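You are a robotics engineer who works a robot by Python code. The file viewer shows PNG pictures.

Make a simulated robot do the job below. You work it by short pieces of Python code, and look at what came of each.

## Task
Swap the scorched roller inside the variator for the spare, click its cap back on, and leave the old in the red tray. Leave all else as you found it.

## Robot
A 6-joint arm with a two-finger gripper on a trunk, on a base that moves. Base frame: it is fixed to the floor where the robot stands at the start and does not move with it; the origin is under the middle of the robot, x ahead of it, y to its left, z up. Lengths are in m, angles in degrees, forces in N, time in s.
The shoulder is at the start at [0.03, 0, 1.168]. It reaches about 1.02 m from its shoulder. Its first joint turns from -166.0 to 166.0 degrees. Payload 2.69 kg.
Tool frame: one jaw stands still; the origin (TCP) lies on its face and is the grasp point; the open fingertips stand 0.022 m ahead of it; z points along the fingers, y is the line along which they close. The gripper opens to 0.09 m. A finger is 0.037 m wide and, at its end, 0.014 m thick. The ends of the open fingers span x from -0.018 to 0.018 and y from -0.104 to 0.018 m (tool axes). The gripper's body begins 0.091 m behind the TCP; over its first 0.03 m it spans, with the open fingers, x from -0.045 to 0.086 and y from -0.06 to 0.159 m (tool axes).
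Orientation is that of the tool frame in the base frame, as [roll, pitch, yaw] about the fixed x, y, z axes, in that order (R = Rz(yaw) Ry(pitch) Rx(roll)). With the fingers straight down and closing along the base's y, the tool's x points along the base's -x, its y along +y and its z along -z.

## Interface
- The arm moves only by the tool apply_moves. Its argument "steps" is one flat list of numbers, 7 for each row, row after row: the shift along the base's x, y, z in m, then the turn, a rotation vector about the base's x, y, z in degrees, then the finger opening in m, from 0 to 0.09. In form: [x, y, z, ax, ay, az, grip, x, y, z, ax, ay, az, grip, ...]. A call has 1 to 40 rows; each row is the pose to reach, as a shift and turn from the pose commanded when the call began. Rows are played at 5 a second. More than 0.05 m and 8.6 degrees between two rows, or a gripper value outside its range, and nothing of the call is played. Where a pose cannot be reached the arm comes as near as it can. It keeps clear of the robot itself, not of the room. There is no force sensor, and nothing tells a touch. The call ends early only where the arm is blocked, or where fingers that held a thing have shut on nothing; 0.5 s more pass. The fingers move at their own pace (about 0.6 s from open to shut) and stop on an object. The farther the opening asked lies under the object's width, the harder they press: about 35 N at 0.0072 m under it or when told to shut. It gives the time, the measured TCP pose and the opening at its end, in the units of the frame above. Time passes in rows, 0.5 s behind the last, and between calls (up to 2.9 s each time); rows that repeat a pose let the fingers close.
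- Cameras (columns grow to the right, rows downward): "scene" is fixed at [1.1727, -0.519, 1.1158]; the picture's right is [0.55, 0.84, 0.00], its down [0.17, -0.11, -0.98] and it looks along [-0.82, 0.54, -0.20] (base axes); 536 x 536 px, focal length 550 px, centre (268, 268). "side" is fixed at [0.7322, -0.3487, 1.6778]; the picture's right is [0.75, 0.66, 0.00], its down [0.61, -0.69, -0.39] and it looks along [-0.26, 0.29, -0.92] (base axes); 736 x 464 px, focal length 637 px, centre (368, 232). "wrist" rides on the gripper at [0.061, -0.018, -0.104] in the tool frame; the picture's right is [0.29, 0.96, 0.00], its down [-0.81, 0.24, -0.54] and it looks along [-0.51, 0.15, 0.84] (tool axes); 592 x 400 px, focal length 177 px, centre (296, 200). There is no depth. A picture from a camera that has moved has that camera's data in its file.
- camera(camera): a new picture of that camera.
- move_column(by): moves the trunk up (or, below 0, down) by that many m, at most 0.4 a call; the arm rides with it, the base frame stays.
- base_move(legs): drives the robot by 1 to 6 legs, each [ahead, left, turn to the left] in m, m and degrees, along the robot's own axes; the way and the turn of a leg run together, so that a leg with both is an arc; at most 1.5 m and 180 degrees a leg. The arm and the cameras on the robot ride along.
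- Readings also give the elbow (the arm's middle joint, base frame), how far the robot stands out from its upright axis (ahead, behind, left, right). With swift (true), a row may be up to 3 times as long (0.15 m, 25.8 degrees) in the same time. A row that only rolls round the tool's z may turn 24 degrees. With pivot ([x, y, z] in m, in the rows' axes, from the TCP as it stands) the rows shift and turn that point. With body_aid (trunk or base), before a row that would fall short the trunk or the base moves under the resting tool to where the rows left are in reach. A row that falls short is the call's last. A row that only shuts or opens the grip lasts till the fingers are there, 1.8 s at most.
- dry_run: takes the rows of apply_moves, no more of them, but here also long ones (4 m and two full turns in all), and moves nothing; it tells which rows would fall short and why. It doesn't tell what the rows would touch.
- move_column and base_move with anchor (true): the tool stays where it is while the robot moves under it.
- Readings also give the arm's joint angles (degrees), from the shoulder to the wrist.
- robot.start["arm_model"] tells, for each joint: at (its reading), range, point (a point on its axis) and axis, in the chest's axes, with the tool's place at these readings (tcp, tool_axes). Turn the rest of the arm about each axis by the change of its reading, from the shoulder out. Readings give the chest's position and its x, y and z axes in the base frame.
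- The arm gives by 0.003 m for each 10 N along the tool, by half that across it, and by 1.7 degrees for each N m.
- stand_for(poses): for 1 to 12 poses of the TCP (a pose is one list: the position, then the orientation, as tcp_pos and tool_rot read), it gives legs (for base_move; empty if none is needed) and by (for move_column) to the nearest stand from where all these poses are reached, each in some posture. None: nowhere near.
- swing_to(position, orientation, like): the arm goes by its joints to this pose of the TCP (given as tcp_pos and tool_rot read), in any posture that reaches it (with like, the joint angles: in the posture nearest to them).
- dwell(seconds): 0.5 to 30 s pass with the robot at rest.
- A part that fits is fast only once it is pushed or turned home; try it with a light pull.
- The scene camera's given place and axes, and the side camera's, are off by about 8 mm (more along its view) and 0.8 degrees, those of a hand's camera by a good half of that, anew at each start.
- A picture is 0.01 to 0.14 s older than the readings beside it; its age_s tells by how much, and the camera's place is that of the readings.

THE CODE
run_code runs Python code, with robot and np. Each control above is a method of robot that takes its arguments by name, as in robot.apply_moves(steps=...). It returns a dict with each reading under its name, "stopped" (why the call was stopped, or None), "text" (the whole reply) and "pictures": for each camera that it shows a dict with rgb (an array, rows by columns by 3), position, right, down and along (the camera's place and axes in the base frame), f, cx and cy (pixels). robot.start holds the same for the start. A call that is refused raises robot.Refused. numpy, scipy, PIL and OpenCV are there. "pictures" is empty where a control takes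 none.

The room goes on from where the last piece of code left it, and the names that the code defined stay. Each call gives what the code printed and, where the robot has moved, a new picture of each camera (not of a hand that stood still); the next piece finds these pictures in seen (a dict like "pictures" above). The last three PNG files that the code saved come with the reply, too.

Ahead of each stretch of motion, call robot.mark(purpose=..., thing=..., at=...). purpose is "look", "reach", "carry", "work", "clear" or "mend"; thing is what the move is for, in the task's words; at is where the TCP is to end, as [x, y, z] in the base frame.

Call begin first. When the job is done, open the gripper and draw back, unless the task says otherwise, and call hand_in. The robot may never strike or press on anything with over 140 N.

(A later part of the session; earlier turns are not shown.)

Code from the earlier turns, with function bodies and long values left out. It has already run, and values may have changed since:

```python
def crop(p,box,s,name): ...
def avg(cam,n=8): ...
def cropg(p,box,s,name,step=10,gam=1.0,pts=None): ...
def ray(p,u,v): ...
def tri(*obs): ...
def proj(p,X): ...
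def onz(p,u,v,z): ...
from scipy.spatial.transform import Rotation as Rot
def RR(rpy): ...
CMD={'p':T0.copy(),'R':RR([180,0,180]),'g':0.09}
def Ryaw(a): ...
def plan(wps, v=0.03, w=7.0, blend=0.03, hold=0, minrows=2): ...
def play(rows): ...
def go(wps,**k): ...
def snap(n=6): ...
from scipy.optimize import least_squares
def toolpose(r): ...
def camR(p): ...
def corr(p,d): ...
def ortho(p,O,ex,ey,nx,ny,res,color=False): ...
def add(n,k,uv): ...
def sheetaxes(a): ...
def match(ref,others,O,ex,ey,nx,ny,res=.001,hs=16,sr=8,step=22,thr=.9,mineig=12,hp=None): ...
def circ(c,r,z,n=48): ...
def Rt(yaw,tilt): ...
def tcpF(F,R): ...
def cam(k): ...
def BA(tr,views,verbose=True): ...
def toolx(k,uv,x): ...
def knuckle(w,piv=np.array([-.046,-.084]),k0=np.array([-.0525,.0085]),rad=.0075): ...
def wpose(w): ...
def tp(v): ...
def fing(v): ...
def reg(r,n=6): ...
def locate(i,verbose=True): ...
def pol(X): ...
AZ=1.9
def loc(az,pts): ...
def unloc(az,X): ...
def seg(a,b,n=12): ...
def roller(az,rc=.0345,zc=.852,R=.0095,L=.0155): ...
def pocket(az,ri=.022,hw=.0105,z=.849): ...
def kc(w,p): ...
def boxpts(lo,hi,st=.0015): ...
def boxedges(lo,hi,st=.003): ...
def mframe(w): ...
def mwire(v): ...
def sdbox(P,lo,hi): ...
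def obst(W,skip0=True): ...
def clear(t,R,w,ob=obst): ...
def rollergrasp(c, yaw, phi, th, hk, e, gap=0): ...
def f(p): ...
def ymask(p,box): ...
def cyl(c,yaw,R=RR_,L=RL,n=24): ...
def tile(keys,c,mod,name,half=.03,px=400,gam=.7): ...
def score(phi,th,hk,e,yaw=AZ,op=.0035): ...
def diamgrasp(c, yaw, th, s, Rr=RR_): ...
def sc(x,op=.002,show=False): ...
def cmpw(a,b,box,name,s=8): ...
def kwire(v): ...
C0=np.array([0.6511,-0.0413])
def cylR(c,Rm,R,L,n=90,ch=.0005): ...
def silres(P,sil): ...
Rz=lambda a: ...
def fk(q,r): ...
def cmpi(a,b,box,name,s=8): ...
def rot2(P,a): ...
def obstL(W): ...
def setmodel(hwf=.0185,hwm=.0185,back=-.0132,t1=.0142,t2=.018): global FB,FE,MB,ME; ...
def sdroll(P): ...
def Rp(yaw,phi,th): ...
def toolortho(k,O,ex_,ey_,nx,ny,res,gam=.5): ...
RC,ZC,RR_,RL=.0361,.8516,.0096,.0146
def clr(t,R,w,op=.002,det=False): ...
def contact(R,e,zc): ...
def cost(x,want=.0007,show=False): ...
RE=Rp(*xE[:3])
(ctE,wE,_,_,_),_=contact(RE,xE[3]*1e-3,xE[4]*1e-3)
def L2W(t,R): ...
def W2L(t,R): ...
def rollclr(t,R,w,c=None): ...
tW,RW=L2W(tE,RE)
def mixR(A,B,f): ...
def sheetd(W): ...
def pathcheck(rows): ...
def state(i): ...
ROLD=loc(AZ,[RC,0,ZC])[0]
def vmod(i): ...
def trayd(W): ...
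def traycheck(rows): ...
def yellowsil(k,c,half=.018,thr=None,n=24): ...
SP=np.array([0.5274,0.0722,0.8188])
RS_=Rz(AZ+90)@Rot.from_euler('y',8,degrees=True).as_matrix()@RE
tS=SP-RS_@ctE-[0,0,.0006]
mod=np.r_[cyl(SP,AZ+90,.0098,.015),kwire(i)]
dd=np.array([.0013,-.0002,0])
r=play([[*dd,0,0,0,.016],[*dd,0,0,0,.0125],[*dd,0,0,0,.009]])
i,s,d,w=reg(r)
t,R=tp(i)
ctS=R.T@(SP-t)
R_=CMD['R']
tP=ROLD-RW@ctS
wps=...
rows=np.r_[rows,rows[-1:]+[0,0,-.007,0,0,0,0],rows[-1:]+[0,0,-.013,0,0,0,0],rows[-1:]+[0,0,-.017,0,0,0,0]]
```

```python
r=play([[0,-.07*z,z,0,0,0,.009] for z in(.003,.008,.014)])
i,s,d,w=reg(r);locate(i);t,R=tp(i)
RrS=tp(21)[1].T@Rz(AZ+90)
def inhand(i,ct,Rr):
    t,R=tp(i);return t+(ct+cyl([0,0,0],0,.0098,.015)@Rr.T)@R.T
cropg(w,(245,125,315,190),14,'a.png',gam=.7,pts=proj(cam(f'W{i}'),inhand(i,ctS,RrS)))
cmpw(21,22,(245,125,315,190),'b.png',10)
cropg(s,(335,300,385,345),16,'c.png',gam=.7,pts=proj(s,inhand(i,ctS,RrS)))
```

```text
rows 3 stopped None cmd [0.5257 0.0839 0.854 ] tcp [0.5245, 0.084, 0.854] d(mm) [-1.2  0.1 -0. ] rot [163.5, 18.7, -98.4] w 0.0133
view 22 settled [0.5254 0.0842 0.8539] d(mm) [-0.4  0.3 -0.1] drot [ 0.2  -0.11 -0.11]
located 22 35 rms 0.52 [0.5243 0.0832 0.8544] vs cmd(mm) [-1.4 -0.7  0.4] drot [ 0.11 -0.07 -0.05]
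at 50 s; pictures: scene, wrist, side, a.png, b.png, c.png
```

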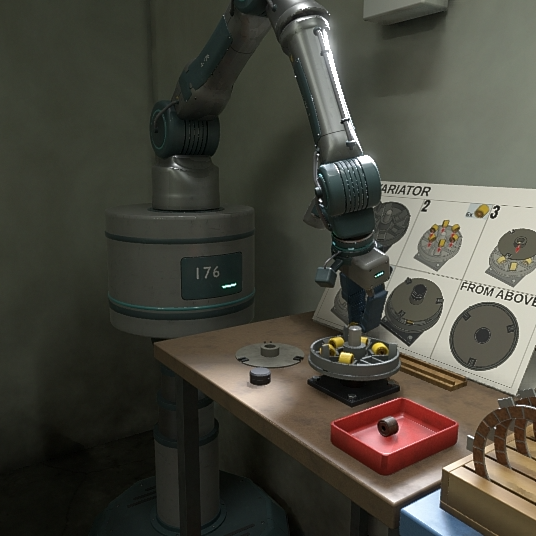

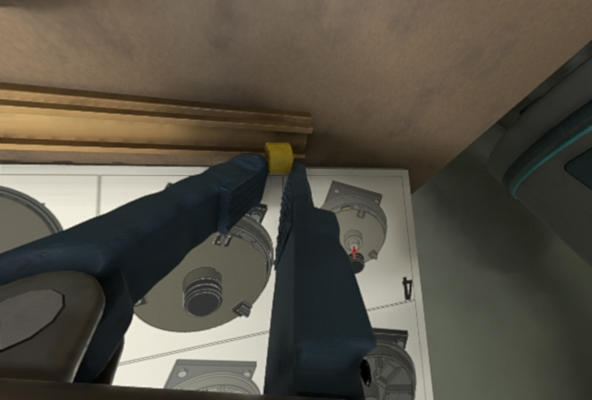

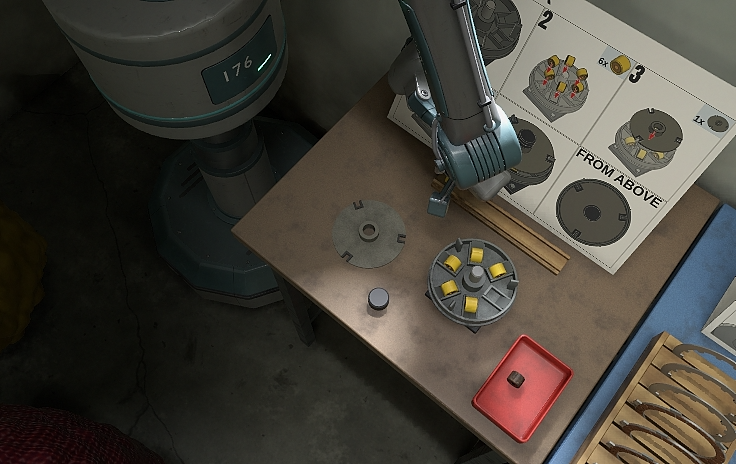

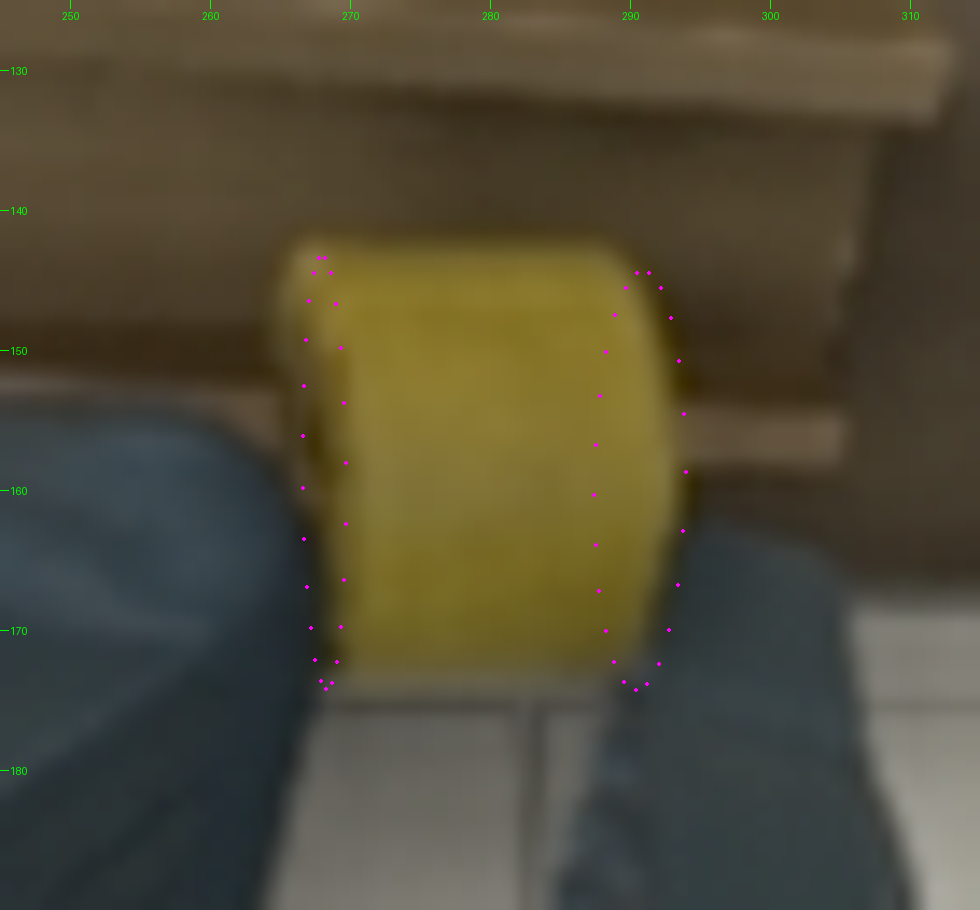

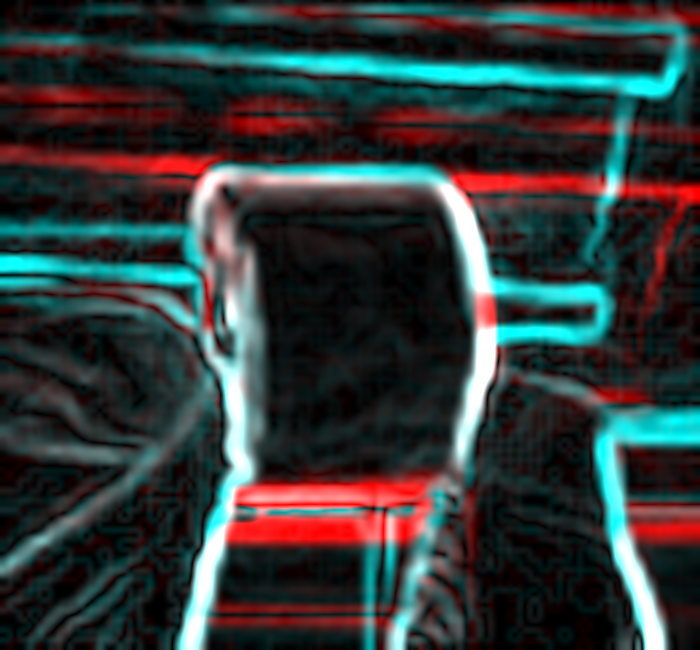

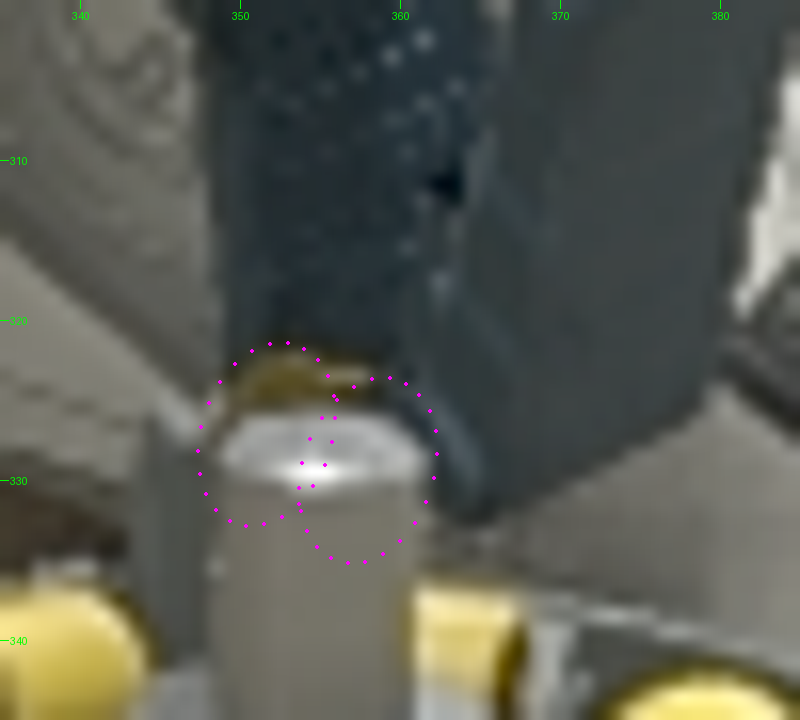

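```python
t22,R22=tp(22)
silw={'W22':[(268,142.2),(274,142.3),(280,142.3),(286,142.4),(289,143.5),(291,147),(292.3,152),(293.2,157),(293.3,160),(265.3,145),(264.8,149),(265.2,154),(266.3,160),(271,174.2),(278,174.1),(285,173.9)]}
rimpts=np.array([(268.7,146),(269.6,151),(270.2,157),(270.3,163),(270,169)])
def fitin(p,R_=.0099,L_=.015):
    Rr=Rot.from_rotvec(RrS@[p[3],0,p[4]]).as_matrix()@RrS
    return p[:3],Rr
def f(p):
    ct,Rr=fitin(p);P=t22+cylR(ct,Rr,p[5],p[6])@R22.T
    a=np.linspace(0,2*np.pi,400);Cc=proj(cam('W22'),t22+(ct+np.c_[(p[5]-.0003)*np.cos(a),a*0-p[6]/2+.0002,(p[5]-.0003)*np.sin(a)]@Rr.T)@R22.T)
    return np.r_[silres(P,silw)/.3,np.linalg.norm(Cc[None]-rimpts[:,None],axis=-1).min(1)/.6,(p[:3]-ctS)/.0008,(p[5]-.01)/.0002,(p[6]-.015)/.0003]
s_=least_squares(f,[*ctS,0,0,.01,.015],x_scale=[.001]*3+[.05]*2+[.001]*2);print(s_.x,np.degrees(s_.x[3:5]),s_.fun.round(1))
ctS2,RrS2=fitin(s_.x);ax=RE@RrS2[:,1];print('axis in variator frame with the old hand pose',ax,np.degrees(ax))
def placepose(ct,Rr,dphi,frac=1.,h=0):
    ax=RE@Rr[:,1];v=np.cross(ax,[0,1,0]);R=Rot.from_euler('y',dphi,degrees=True).as_matrix()@Rot.from_rotvec(v*frac).as_matrix()@RE
    return np.array([RC,0,ZC+h])-R@ct,R
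for frac in(1,.7):
  for dphi in(-6,-3,0,3,6):
    for h in(0,.0015):print(frac,dphi,h,clr(*placepose(ctS2,RrS2,dphi,frac,h),.0133,.003,det=True))
cropg(cam('W22'),(245,125,315,190),14,'a.png',gam=.7,pts=proj(cam('W22'),inhand(22,ctS2,RrS2)))
```

```text
[ 0.0177 -0.0099  0.0159 -0.074   0.0189  0.0102  0.0146] [-4.2393  1.0848] [ 1.1  0.5  0.2 -0.4 -1.5 -1.1 -0.5  0.8  0.8  1.   1.4 -0.  -2.5 -0.9  0.2  1.   0.7  0.6  0.4  0.   0.4  0.4 -1.   0.3  0.8 -1.4]
axis in variator frame with the old hand pose [-0.0126  0.9971 -0.0753] [-0.7198 57.1285 -4.3151]
1 -6 0 {'fix-rib': 2.5, 'fix-wall': 2.0, 'ridge-rib': 1.2, 'mov-rim': 0.3, 'mov-wall': 2.2, 'mov-nb': -1.6, 'kn-rim': 2.4, 'kn-wall': 2.2}
1 -6 0.0015 {'fix-rib': 2.5, 'ridge-rib': 1.2, 'mov-rim': 1.3, 'mov-nb': -0.8}
1 -3 0 {'fix-rib': 2.5, 'fix-wall': 1.8, 'ridge-rib': 1.6, 'mov-rim': -0.1, 'mov-wall': 2.4, 'mov-nb': -1.0, 'kn-rim': 1.6, 'kn-wall': 2.2}
1 -3 0.0015 {'fix-rib': 2.5, 'ridge-rib': 1.6, 'mov-rim': 0.7, 'mov-nb': -0.5}
1 0 0 {'fix-rim': 2.4, 'fix-wall': 1.5, 'ridge-rib': 2.1, 'mov-rim': -0.6, 'mov-nb': -0.8, 'kn-rim': 0.9, 'kn-wall': 2.2}
1 0 0.0015 {'ridge-rib': 2.1, 'mov-rim': 0.1, 'mov-nb': -0.2, 'kn-rim': 2.2}
1 3 0 {'fix-rim': 1.4, 'fix-ramp': 1.6, 'fix-wall': 1.3, 'ridge-rib': 2.4, 'mov-rim': -1.2, 'mov-nb': -0.3, 'kn-rim': 0.1, 'kn-wall': 2.2}
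1 3 0.0015 {'ridge-rib': 2.4, 'mov-rim': -0.0, 'mov-nb': 0.3, 'kn-rim': 1.5}
1 6 0 {'fix-rim': 0.4, 'fix-ramp': 0.7, 'fix-wall': 1.0, 'ridge-rim': 1.7, 'mov-rim': -1.8, 'mov-nb': 0.1, 'kn-rim': -0.7, 'kn-wall': 2.1}
1 6 0.0015 {'fix-rim': 1.9, 'fix-ramp': 1.9, 'fix-wall': 2.5, 'mov-rim': -0.5, 'mov-nb': 0.7, 'kn-rim': 0.7}
0.7 -6 0 {'fix-rib': 2.4, 'fix-wall': 1.8, 'ridge-rib': 0.8, 'mov-rim': 0.5, 'mov-nb': -1.2, 'kn-wall': 2.5}
0.7 -6 0.0015 {'fix-rib': 2.4, 'ridge-rib': 0.8, 'mov-rim': 1.9, 'mov-nb': -0.5}
0.7 -3 0 {'fix-rib': 2.4, 'fix-wall': 1.5, 'ridge-rib': 1.2, 'mov-rim': 0.2, 'mov-nb': -0.6, 'kn-rim': 2.1, 'kn-wall': 2.4}
0.7 -3 0.0015 {'fix-rib': 2.4, 'ridge-rib': 1.3, 'mov-rim': 1.3, 'mov-nb': -0.1}
0.7 0 0 {'fix-rim': 2.2, 'fix-rib': 2.4, 'fix-ramp': 2.4, 'fix-wall': 1.3, 'ridge-rib': 1.7, 'mov-rim': -0.3, 'mov-nb': -0.3, 'kn-rim': 1.3, 'kn-wall': 2.4}
0.7 0 0.0015 {'fix-rib': 2.4, 'ridge-rib': 1.7, 'mov-rim': 0.8, 'mov-nb': 0.4}
0.7 3 0 {'fix-rim': 1.2, 'fix-rib': 2.5, 'fix-ramp': 1.5, 'fix-wall': 1.0, 'ridge-rim': 2.2, 'ridge-rib': 2.1, 'mov-rim': -0.8, 'mov-nb': 0.1, 'kn-rim': 0.5, 'kn-wall': 2.4}
0.7 3 0.0015 {'fix-rib': 2.5, 'ridge-rib': 2.1, 'mov-rim': 0.2, 'mov-nb': 0.8, 'kn-rim': 1.9}
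0.7 6 0 {'fix-rim': 0.3, 'fix-rib': 2.5, 'fix-ramp': 0.6, 'fix-wall': 0.8, 'ridge-rim': 1.3, 'ridge-rib': 2.4, 'mov-rim': -1.3, 'mov-nb': 0.5, 'kn-rim': -0.3, 'kn-wall': 2.3}
0.7 6 0.0015 {'fix-rim': 1.7, 'fix-rib': 2.5, 'fix-ramp': 1.8, 'fix-wall': 2.3, 'ridge-rib': 2.4, 'mov-rim': -0.2, 'mov-nb': 1.3, 'kn-rim': 1.1}
at 50 s; pictures: a.png
```

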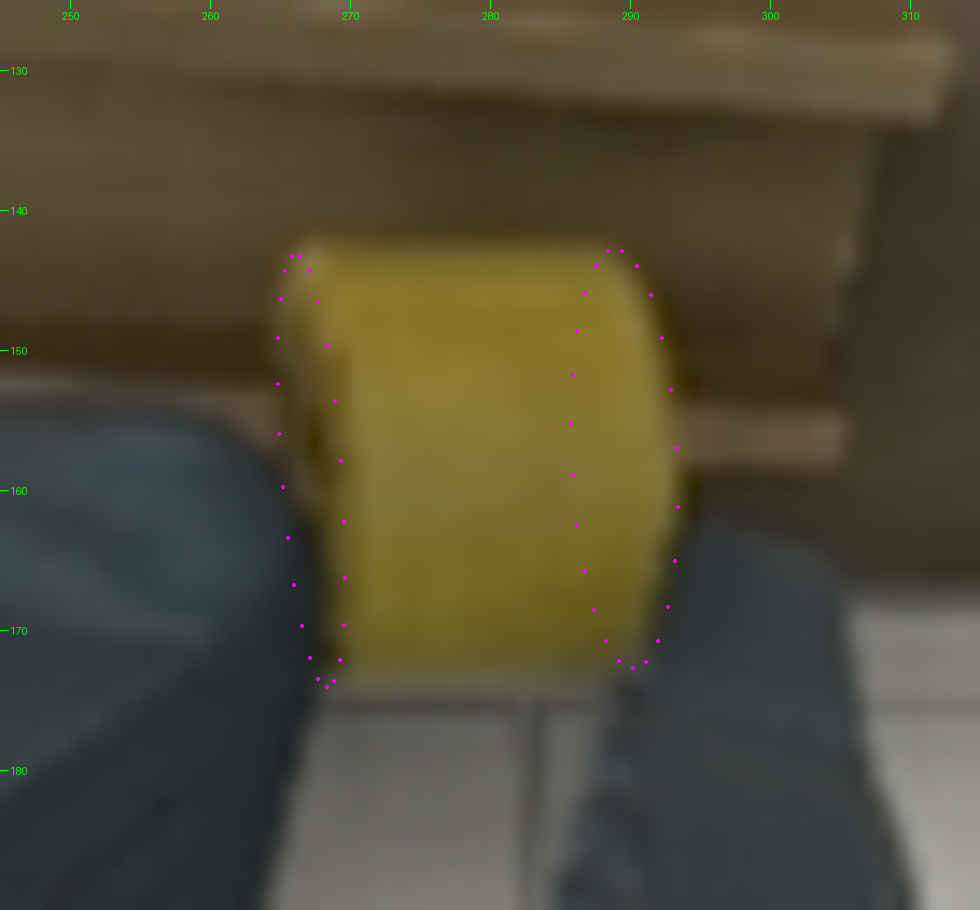

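```python
tPl,RPl=placepose(ctS2,RrS2,0,.6,0);tPl[1]+=.0002;print(clr(tPl+[0,0,.0012],RPl,.0133,.003,det=True))
tP,RP=L2W(tPl,RPl);R_=CMD['R'];ctO=ctS2
robot.mark(purpose='carry',thing='spare roller',at=(tP+[0,0,.001]).round(4).tolist())
wps=[(CMD['p']+[0,-.002,.02],None,None),(CMD['p']+[.01,-.012,.09],mixR(R_,RP,.12),None),(tP+[0,-.001,.07],mixR(R_,RP,.93),None),(tP+[0,0.0005,.032],RP,None)]
rows=plan(wps,v=.024,w=7,blend=.03);rows=np.r_[rows,rows[-1:]+[0,0,-.008,0,0,0,0],rows[-1:]+[0,0,-.015,0,0,0,0],rows[-1:]+[0,0,-.0195,0,0,0,0]];pathcheck(rows)
r=play(rows)
i,s,d,w=reg(r);locate(i);t,R=tp(i);print('roller',unloc(AZ,t+R@ctS2),'axis',Rz(-AZ)@R@RrS2[:,1])
def pocketw():return loc(AZ,np.concatenate([seg([.022,y,.8494],[.054,y,.8494]) for y in(-.011,-.0083,.0083,.011)]))
mod=np.r_[inhand(i,ctS2,RrS2),pocketw()]
cropg(s,(345,320,405,375),16,'a.png',gam=.6,pts=proj(s,mod))
cropg(w,(245,110,325,190),13,'b.png',gam=.7,pts=proj(cam(f'W{i}'),mod))
cropg(d,(475,275,520,320),20,'c.png',gam=.7,pts=proj(d,mod))
```

```text
{'fix-rib': 2.2, 'fix-wall': 2.4, 'ridge-rib': 1.4, 'mov-rim': 0.7, 'mov-nb': 0.2}
fingers/body/sheet/table mm
[[ 68  70  75  82  82  74  63  56  53  47  38  34  34  36  39  34  22  14   7   2   2]
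 [ 40  54  77  99 113 115 114 114 115 117 119 121 121 120 115 101  87  80  73  66  62]
 [ 22  31  45  59  74  85  94 103 113 123 132 139 143 144 144 138 129 124 120 116 114]
 [ 37  52  75  97 114 119 120 120 120 120 120 120 120 120 117 105  89  82  74  67  62]]
every row is in reach
rows 21 stopped None cmd [ 0.6956 -0.0373  0.8883] tcp [0.6948, -0.0388, 0.8915] d(mm) [-0.8 -1.5  3.2] rot [159.1, 25.7, 169.6] w 0.0133
view 23 settled [ 0.6948 -0.0387  0.8899] d(mm) [-0.8 -1.4  1.5] drot [0.   0.14 0.03]
located 23 31 rms 0.16 [ 0.6948 -0.0394  0.8901] vs cmd(mm) [-0.8 -2.1  1.7] drot [-0.07  0.07  0.07]
roller [ 0.0352 -0.0014  0.8658] axis [-0.0063  0.9995 -0.0314]
at 55 s; pictures: scene, wrist, side, a.png, b.png, c.png
```

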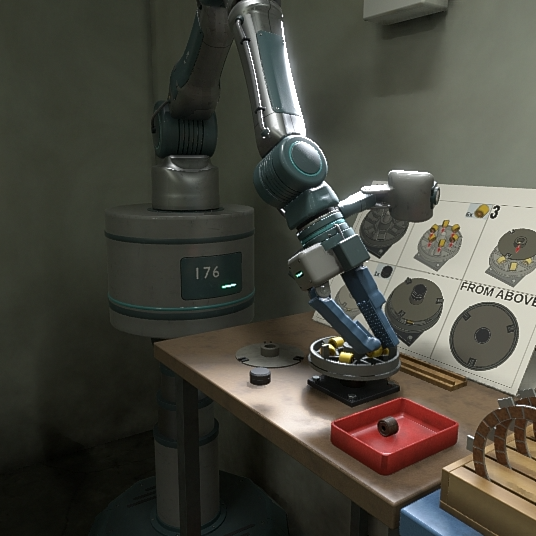

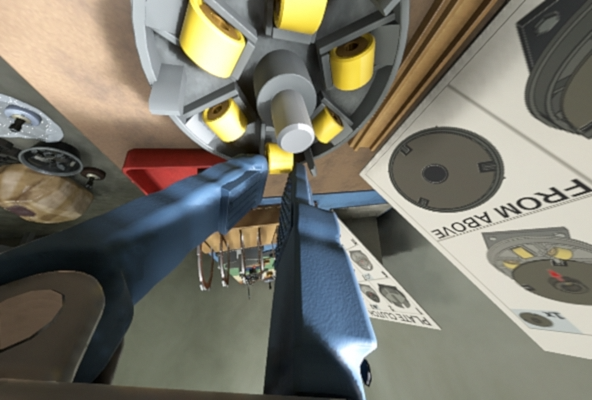

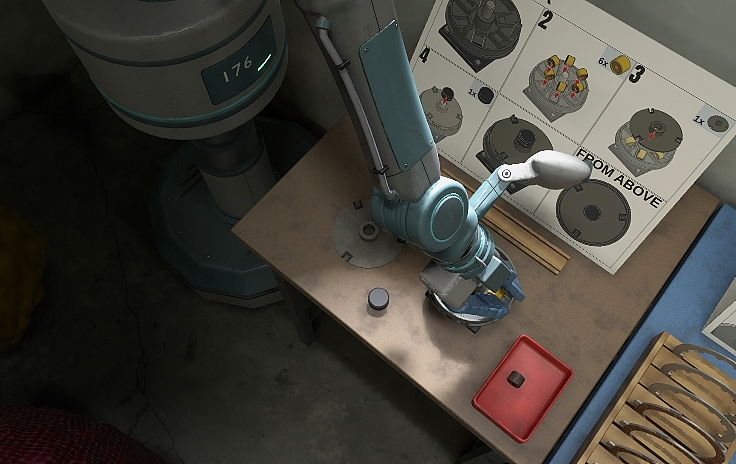

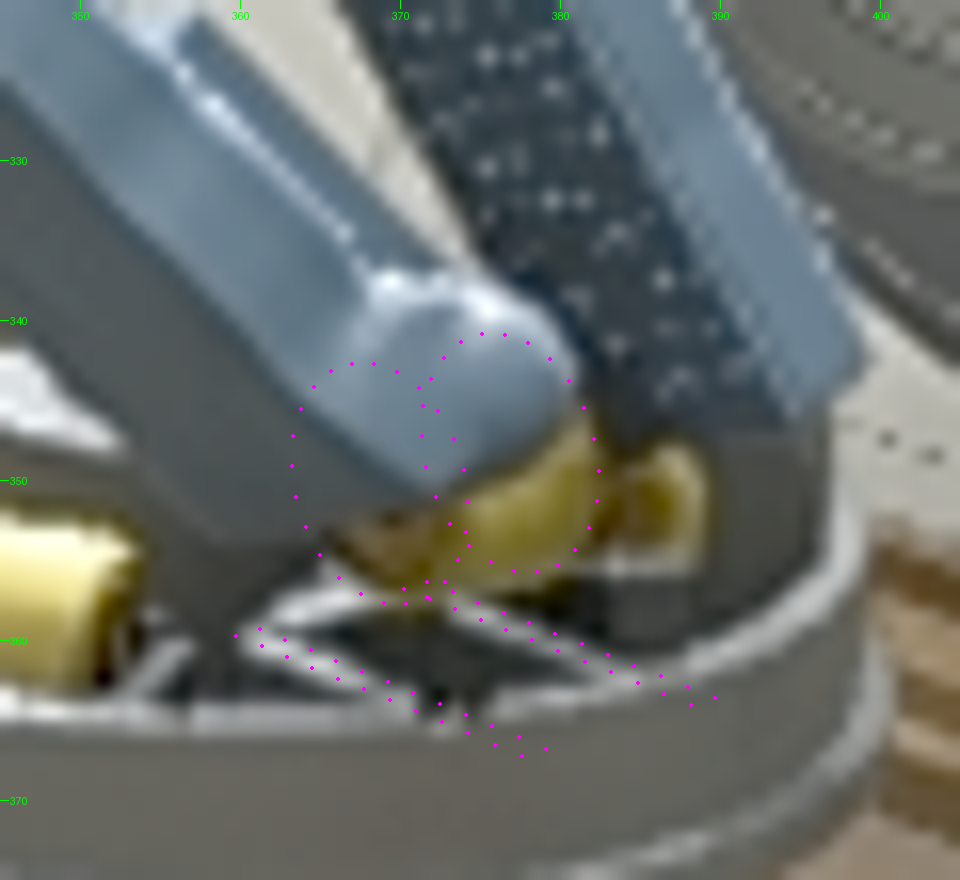

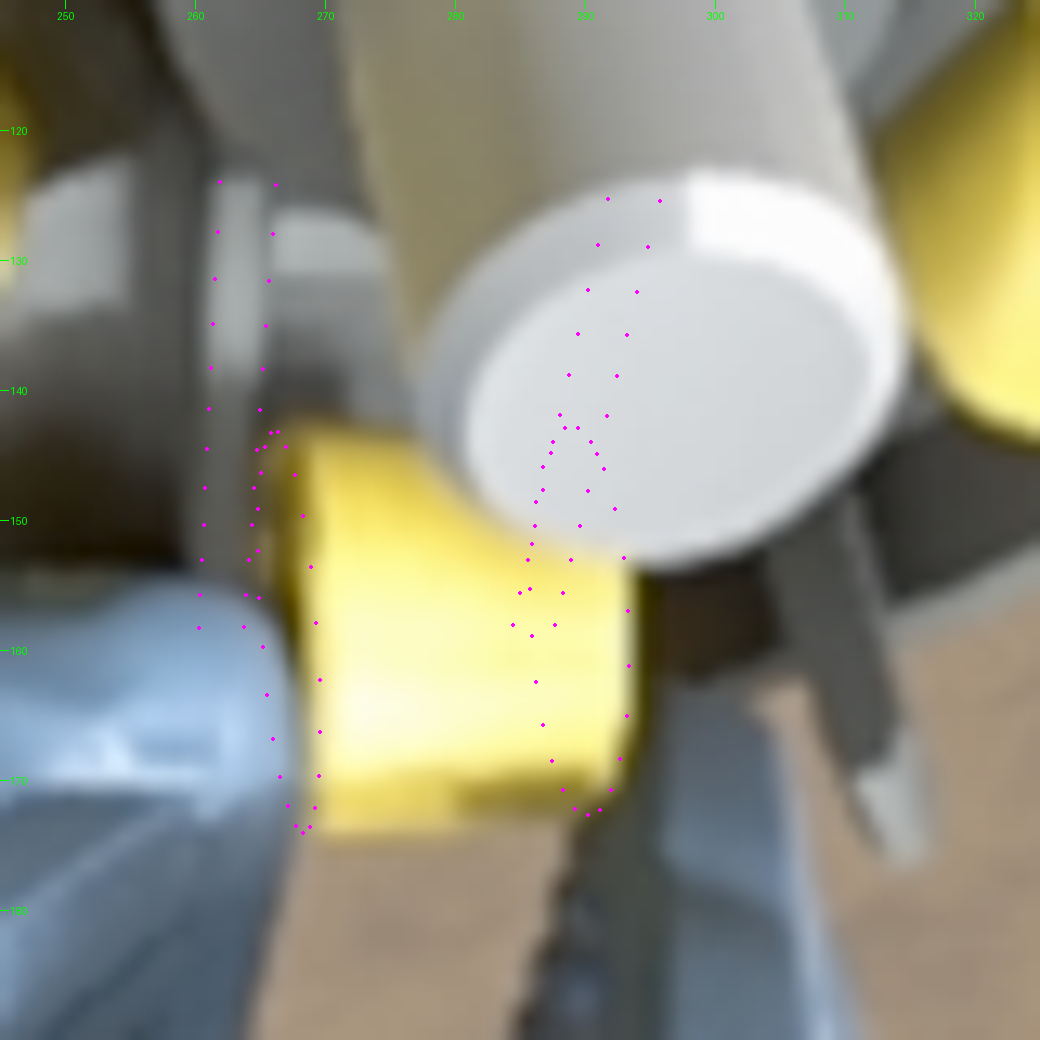

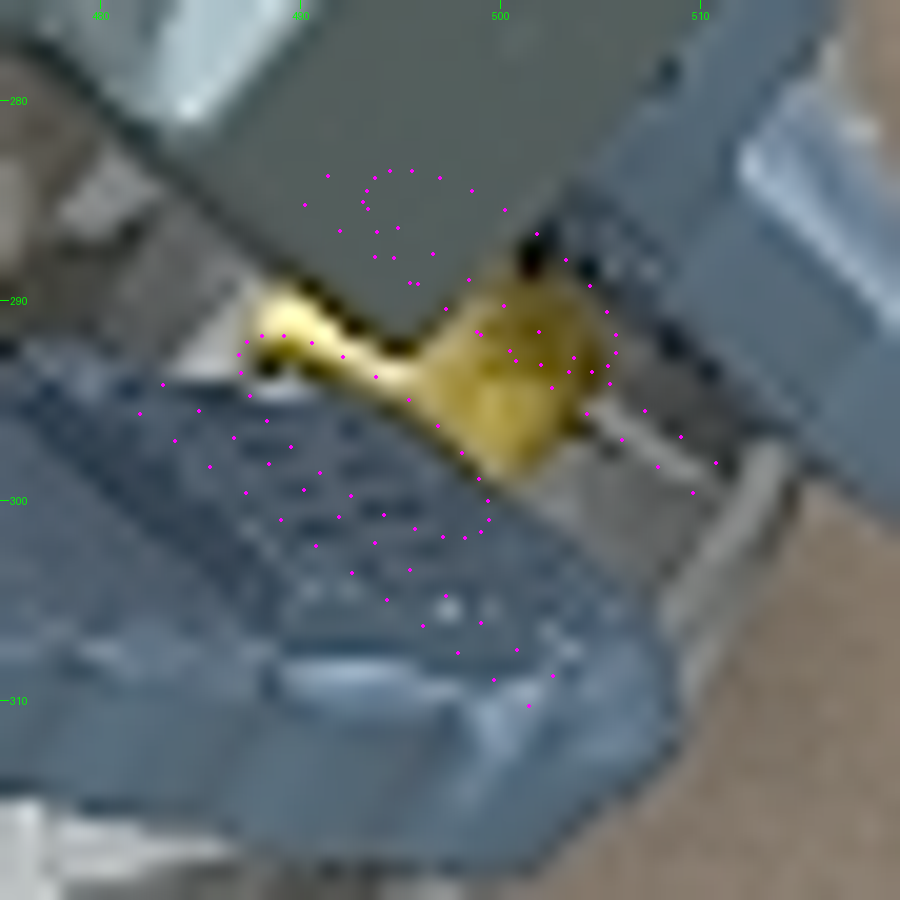

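```python
r=play([[.0004,.0002,-.003,0,0,0,.009],[.0006,.0002,-.005,0,0,0,.009]])
i,s,d,w=reg(r);locate(i);t,R=tp(i);print('roller',unloc(AZ,t+R@ctS2),'axis',Rz(-AZ)@R@RrS2[:,1])
mod=np.r_[inhand(i,ctS2,RrS2),pocketw()]
cropg(s,(345,320,405,375),12,'a.png',gam=.6,pts=proj(s,mod))
cropg(w,(245,120,315,190),15,'b.png',gam=.7,pts=proj(cam(f'W{i}'),mod))
```

```text
rows 2 stopped None cmd [ 0.6962 -0.0371  0.8833] tcp [0.6968, -0.0379, 0.8854] d(mm) [ 0.6 -0.8  2.1] rot [159.1, 25.7, 169.6] w 0.0133
view 24 settled [ 0.6958 -0.0376  0.8854] d(mm) [-0.4 -0.5  2.1] drot [0.   0.11 0.05]
located 24 29 rms 0.16 [ 0.6956 -0.0391  0.8848] vs cmd(mm) [-0.6 -2.   1.5] drot [-0.07  0.08  0.04]
roller [ 0.036  -0.0011  0.8606] axis [-0.0058  0.9995 -0.0314]
at 55 s; pictures: scene, wrist, side, a.png, b.png
```

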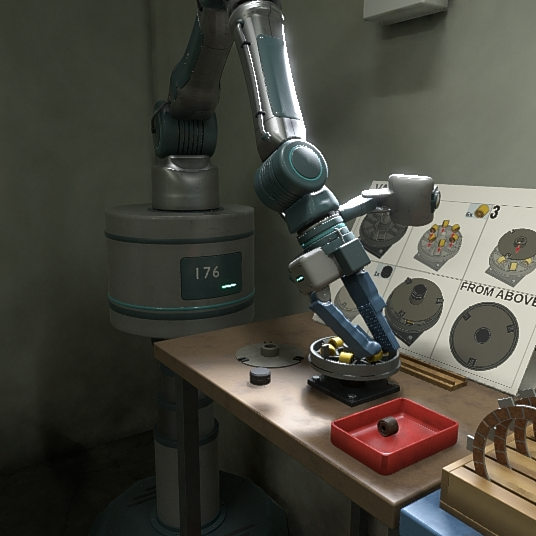

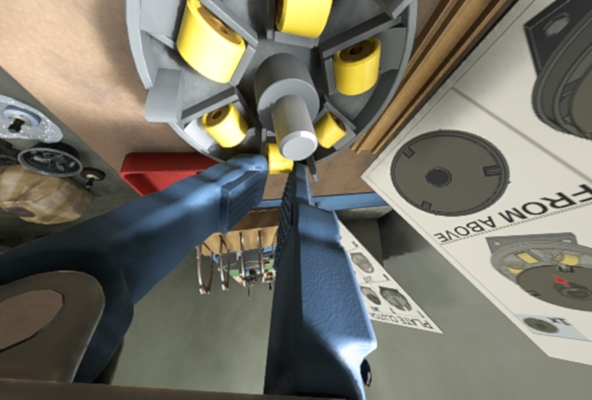

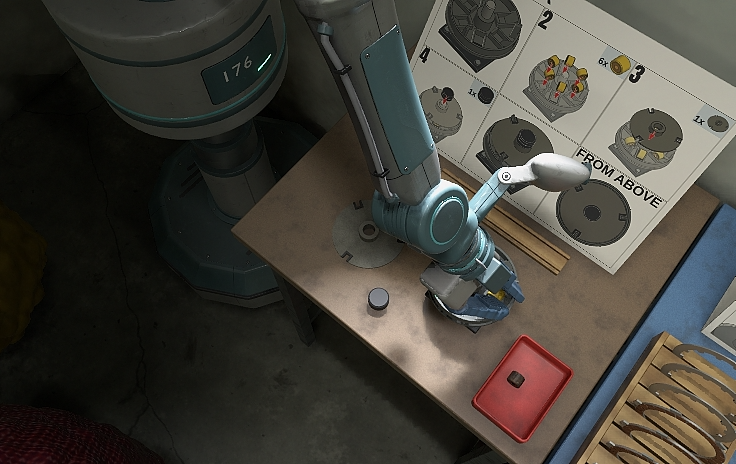

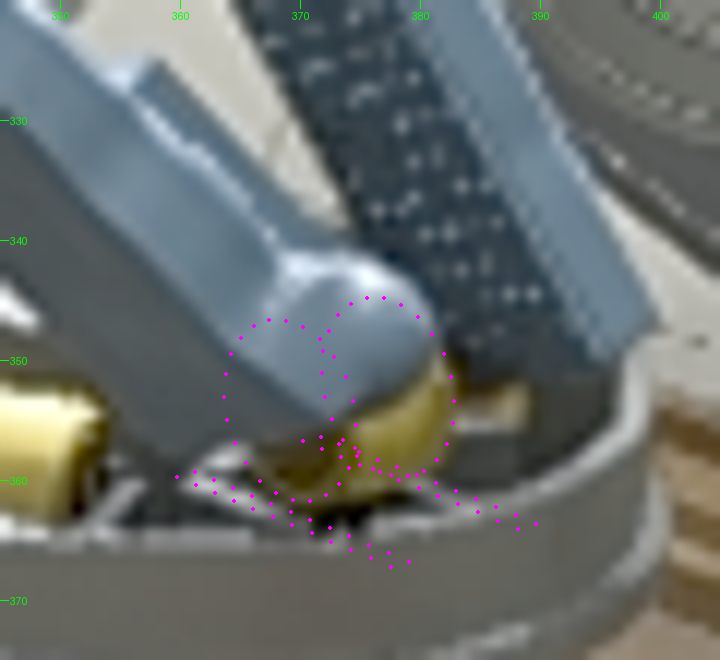

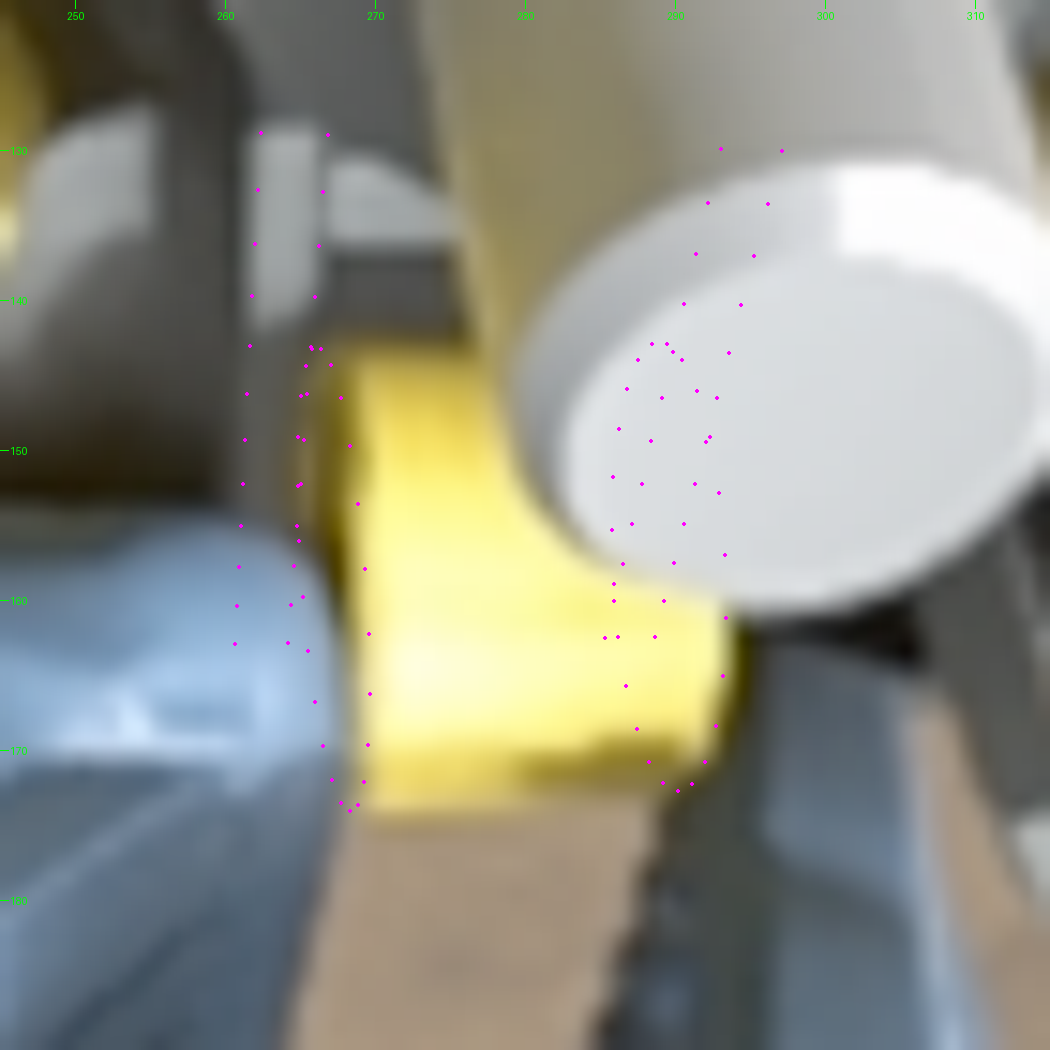

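```python
r=play([[0,.0012,0,0,0,0,.009],[0,.0012,-.0012,0,0,0,.009],[0,.0012,-.003,0,0,0,.009]])
i,s,d,w=reg(r);locate(i);t,R=tp(i);c=unloc(AZ,t+R@ctS2);print('roller',c,'axis',Rz(-AZ)@R@RrS2[:,1])
mod=np.r_[inhand(i,ctS2,RrS2),pocketw()]
cropg(s,(345,320,405,375),12,'a.png',gam=.6,pts=proj(s,mod))
cropg(w,(245,120,315,190),15,'b.png',gam=.7,pts=proj(cam(f'W{i}'),mod))
```

```text
rows 3 stopped None cmd [ 0.6962 -0.0359  0.8803] tcp [0.6951, -0.0368, 0.8824] d(mm) [-1.1 -0.9  2.1] rot [159.1, 25.7, 169.6] w 0.0133
view 25 settled [ 0.6953 -0.0375  0.8821] d(mm) [-0.9 -1.6  1.7] drot [-0.04  0.07  0.04]
located 25 28 rms 0.16 [ 0.6954 -0.0375  0.8818] vs cmd(mm) [-0.8 -1.6  1.5] drot [-0.17  0.08 -0.04]
roller [0.0359 0.0004 0.8576] axis [-0.0045  0.9994 -0.0331]
at 56 s; pictures: scene, wrist, side, a.png, b.png
```

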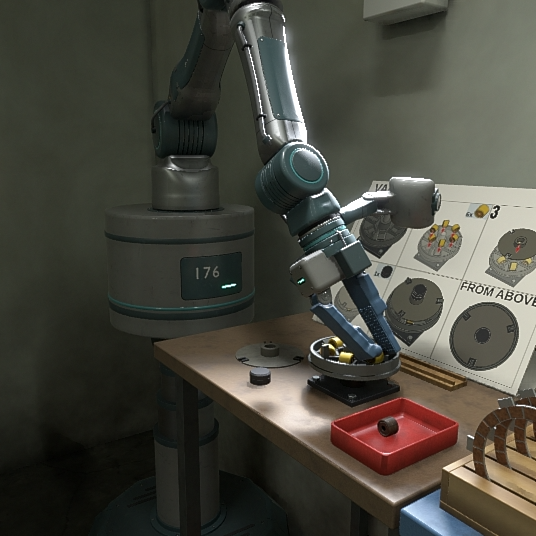

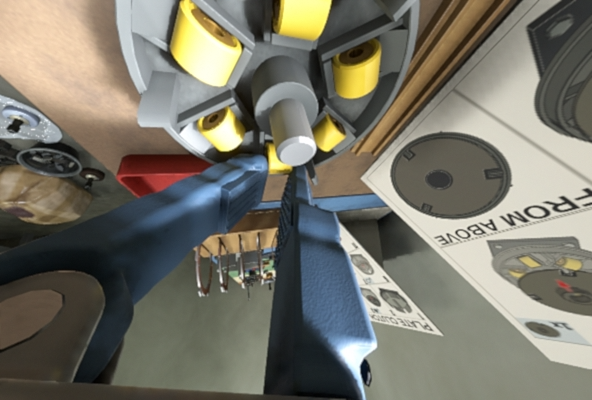

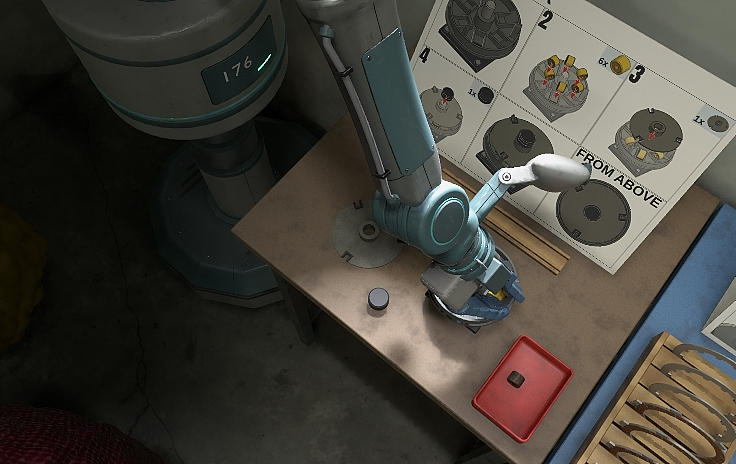

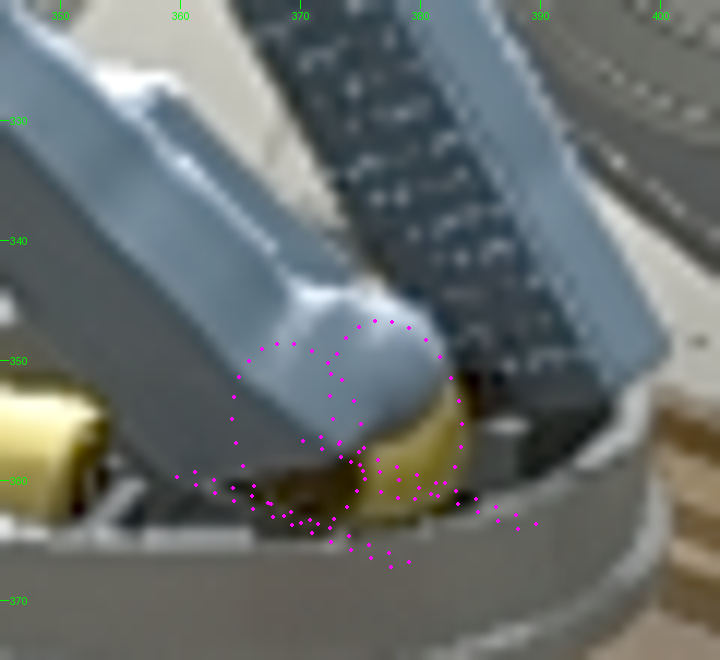

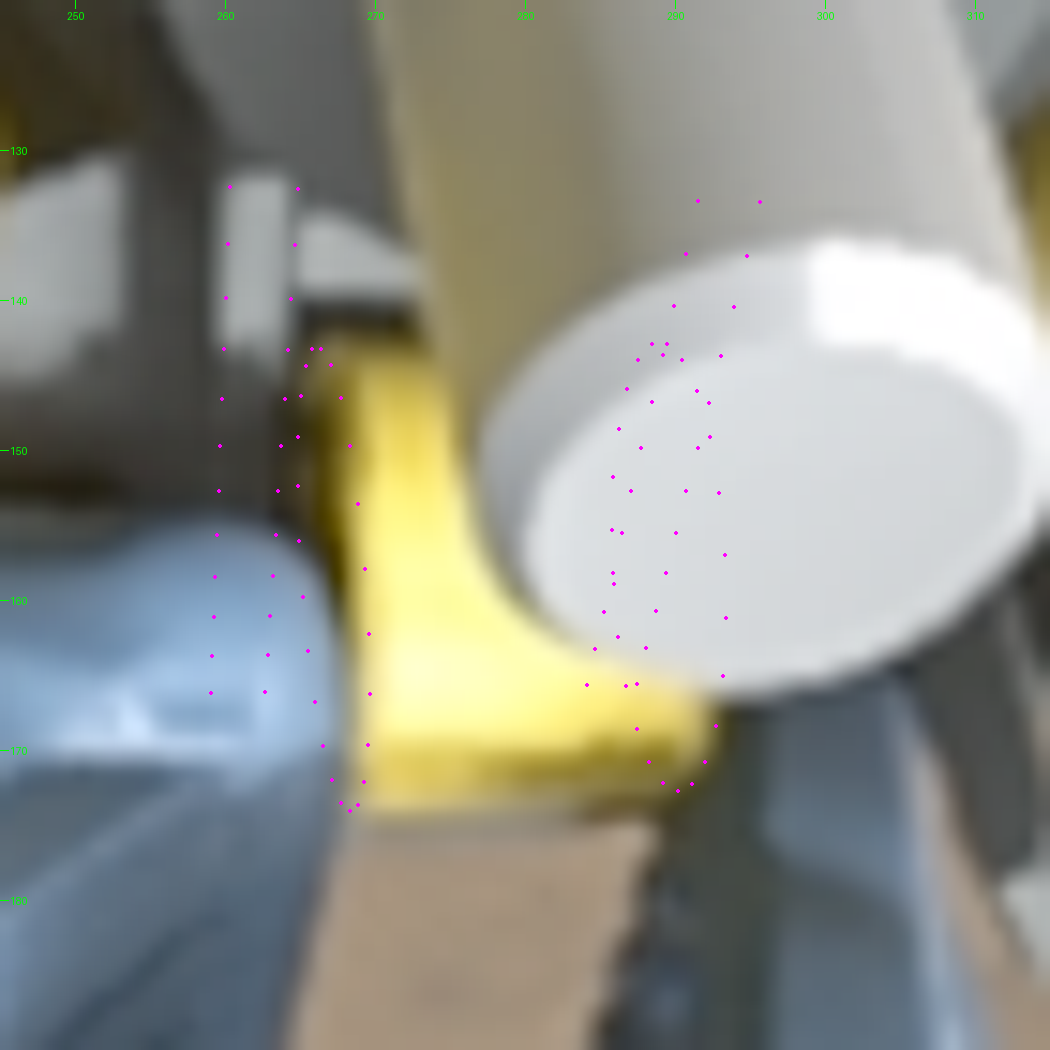

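```python
r=play([[0.0001,-.0001,-.002,0,0,0,.009],[0.0002,-.0002,-.004,0,0,0,.009],[0.0002,-.0002,-.0052,0,0,0,.009]])
i,s,d,w=reg(r);locate(i);t,R=tp(i);c=unloc(AZ,t+R@ctS2);print('roller',c,'axis',Rz(-AZ)@R@RrS2[:,1]);print(clr(*W2L(t,R),.0133,.003,det=True))
mod=np.r_[inhand(i,ctS2,RrS2),pocketw()]
cropg(w,(245,120,315,190),12,'b.png',gam=.7,pts=proj(cam(f'W{i}'),mod))
# meanwhile: where the plate and the cap lie
def platew(c,z,yaw):
    P=[circ([0,0],.0555,0,72),circ([0,0],.0148,.0133,30),circ([0,0],.0088,.0133,20)]
    for a in(30,150,-90):P.append(rot2(np.r_[seg([.0555,.0026,.001],[.0455,.0026,.001],4),seg([.0555,-.0026,.001],[.0455,-.0026,.001],4),seg([.0555,.0065,.001],[.042,.0065,.001],5),seg([.0555,-.0065,.001],[.042,-.0065,.001],5)],a))
    return rot2(np.concatenate(P),yaw)+[c[0],c[1],z]
CP=(tp(9)[0]-tp(7)[0])[:2]+C0;print(CP)
tile(['D20','S20','W10','W11'],[*CP,.803],platew(CP,.802,AZ),'a.png',half=.068,px=600)
```

```text
rows 3 stopped None cmd [ 0.6964 -0.0361  0.8751] tcp [0.6952, -0.0377, 0.8757] d(mm) [-1.2 -1.6  0.6] rot [159.1, 25.7, 169.6] w 0.0133
view 26 settled [ 0.696  -0.0383  0.875 ] d(mm) [-0.4 -2.2 -0.1] drot [-0.03  0.1   0.09]
located 26 25 rms 0.15 [ 0.6961 -0.0376  0.876 ] vs cmd(mm) [-0.3 -1.5  0.9] drot [-0.12  0.13  0.07]
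roller [0.0366 0.0003 0.8518] axis [-0.0064  0.9995 -0.0323]
{'fix-rim': 2.1, 'fix-rib': 2.3, 'fix-ramp': 2.2, 'fix-wall': 1.4, 'ridge-rib': 1.5, 'mov-rim': -0.2, 'mov-nb': 0.4, 'kn-rim': 1.5}
[ 0.4847 -0.0647]
at 58 s; pictures: scene, wrist, side, b.png, a.png
```

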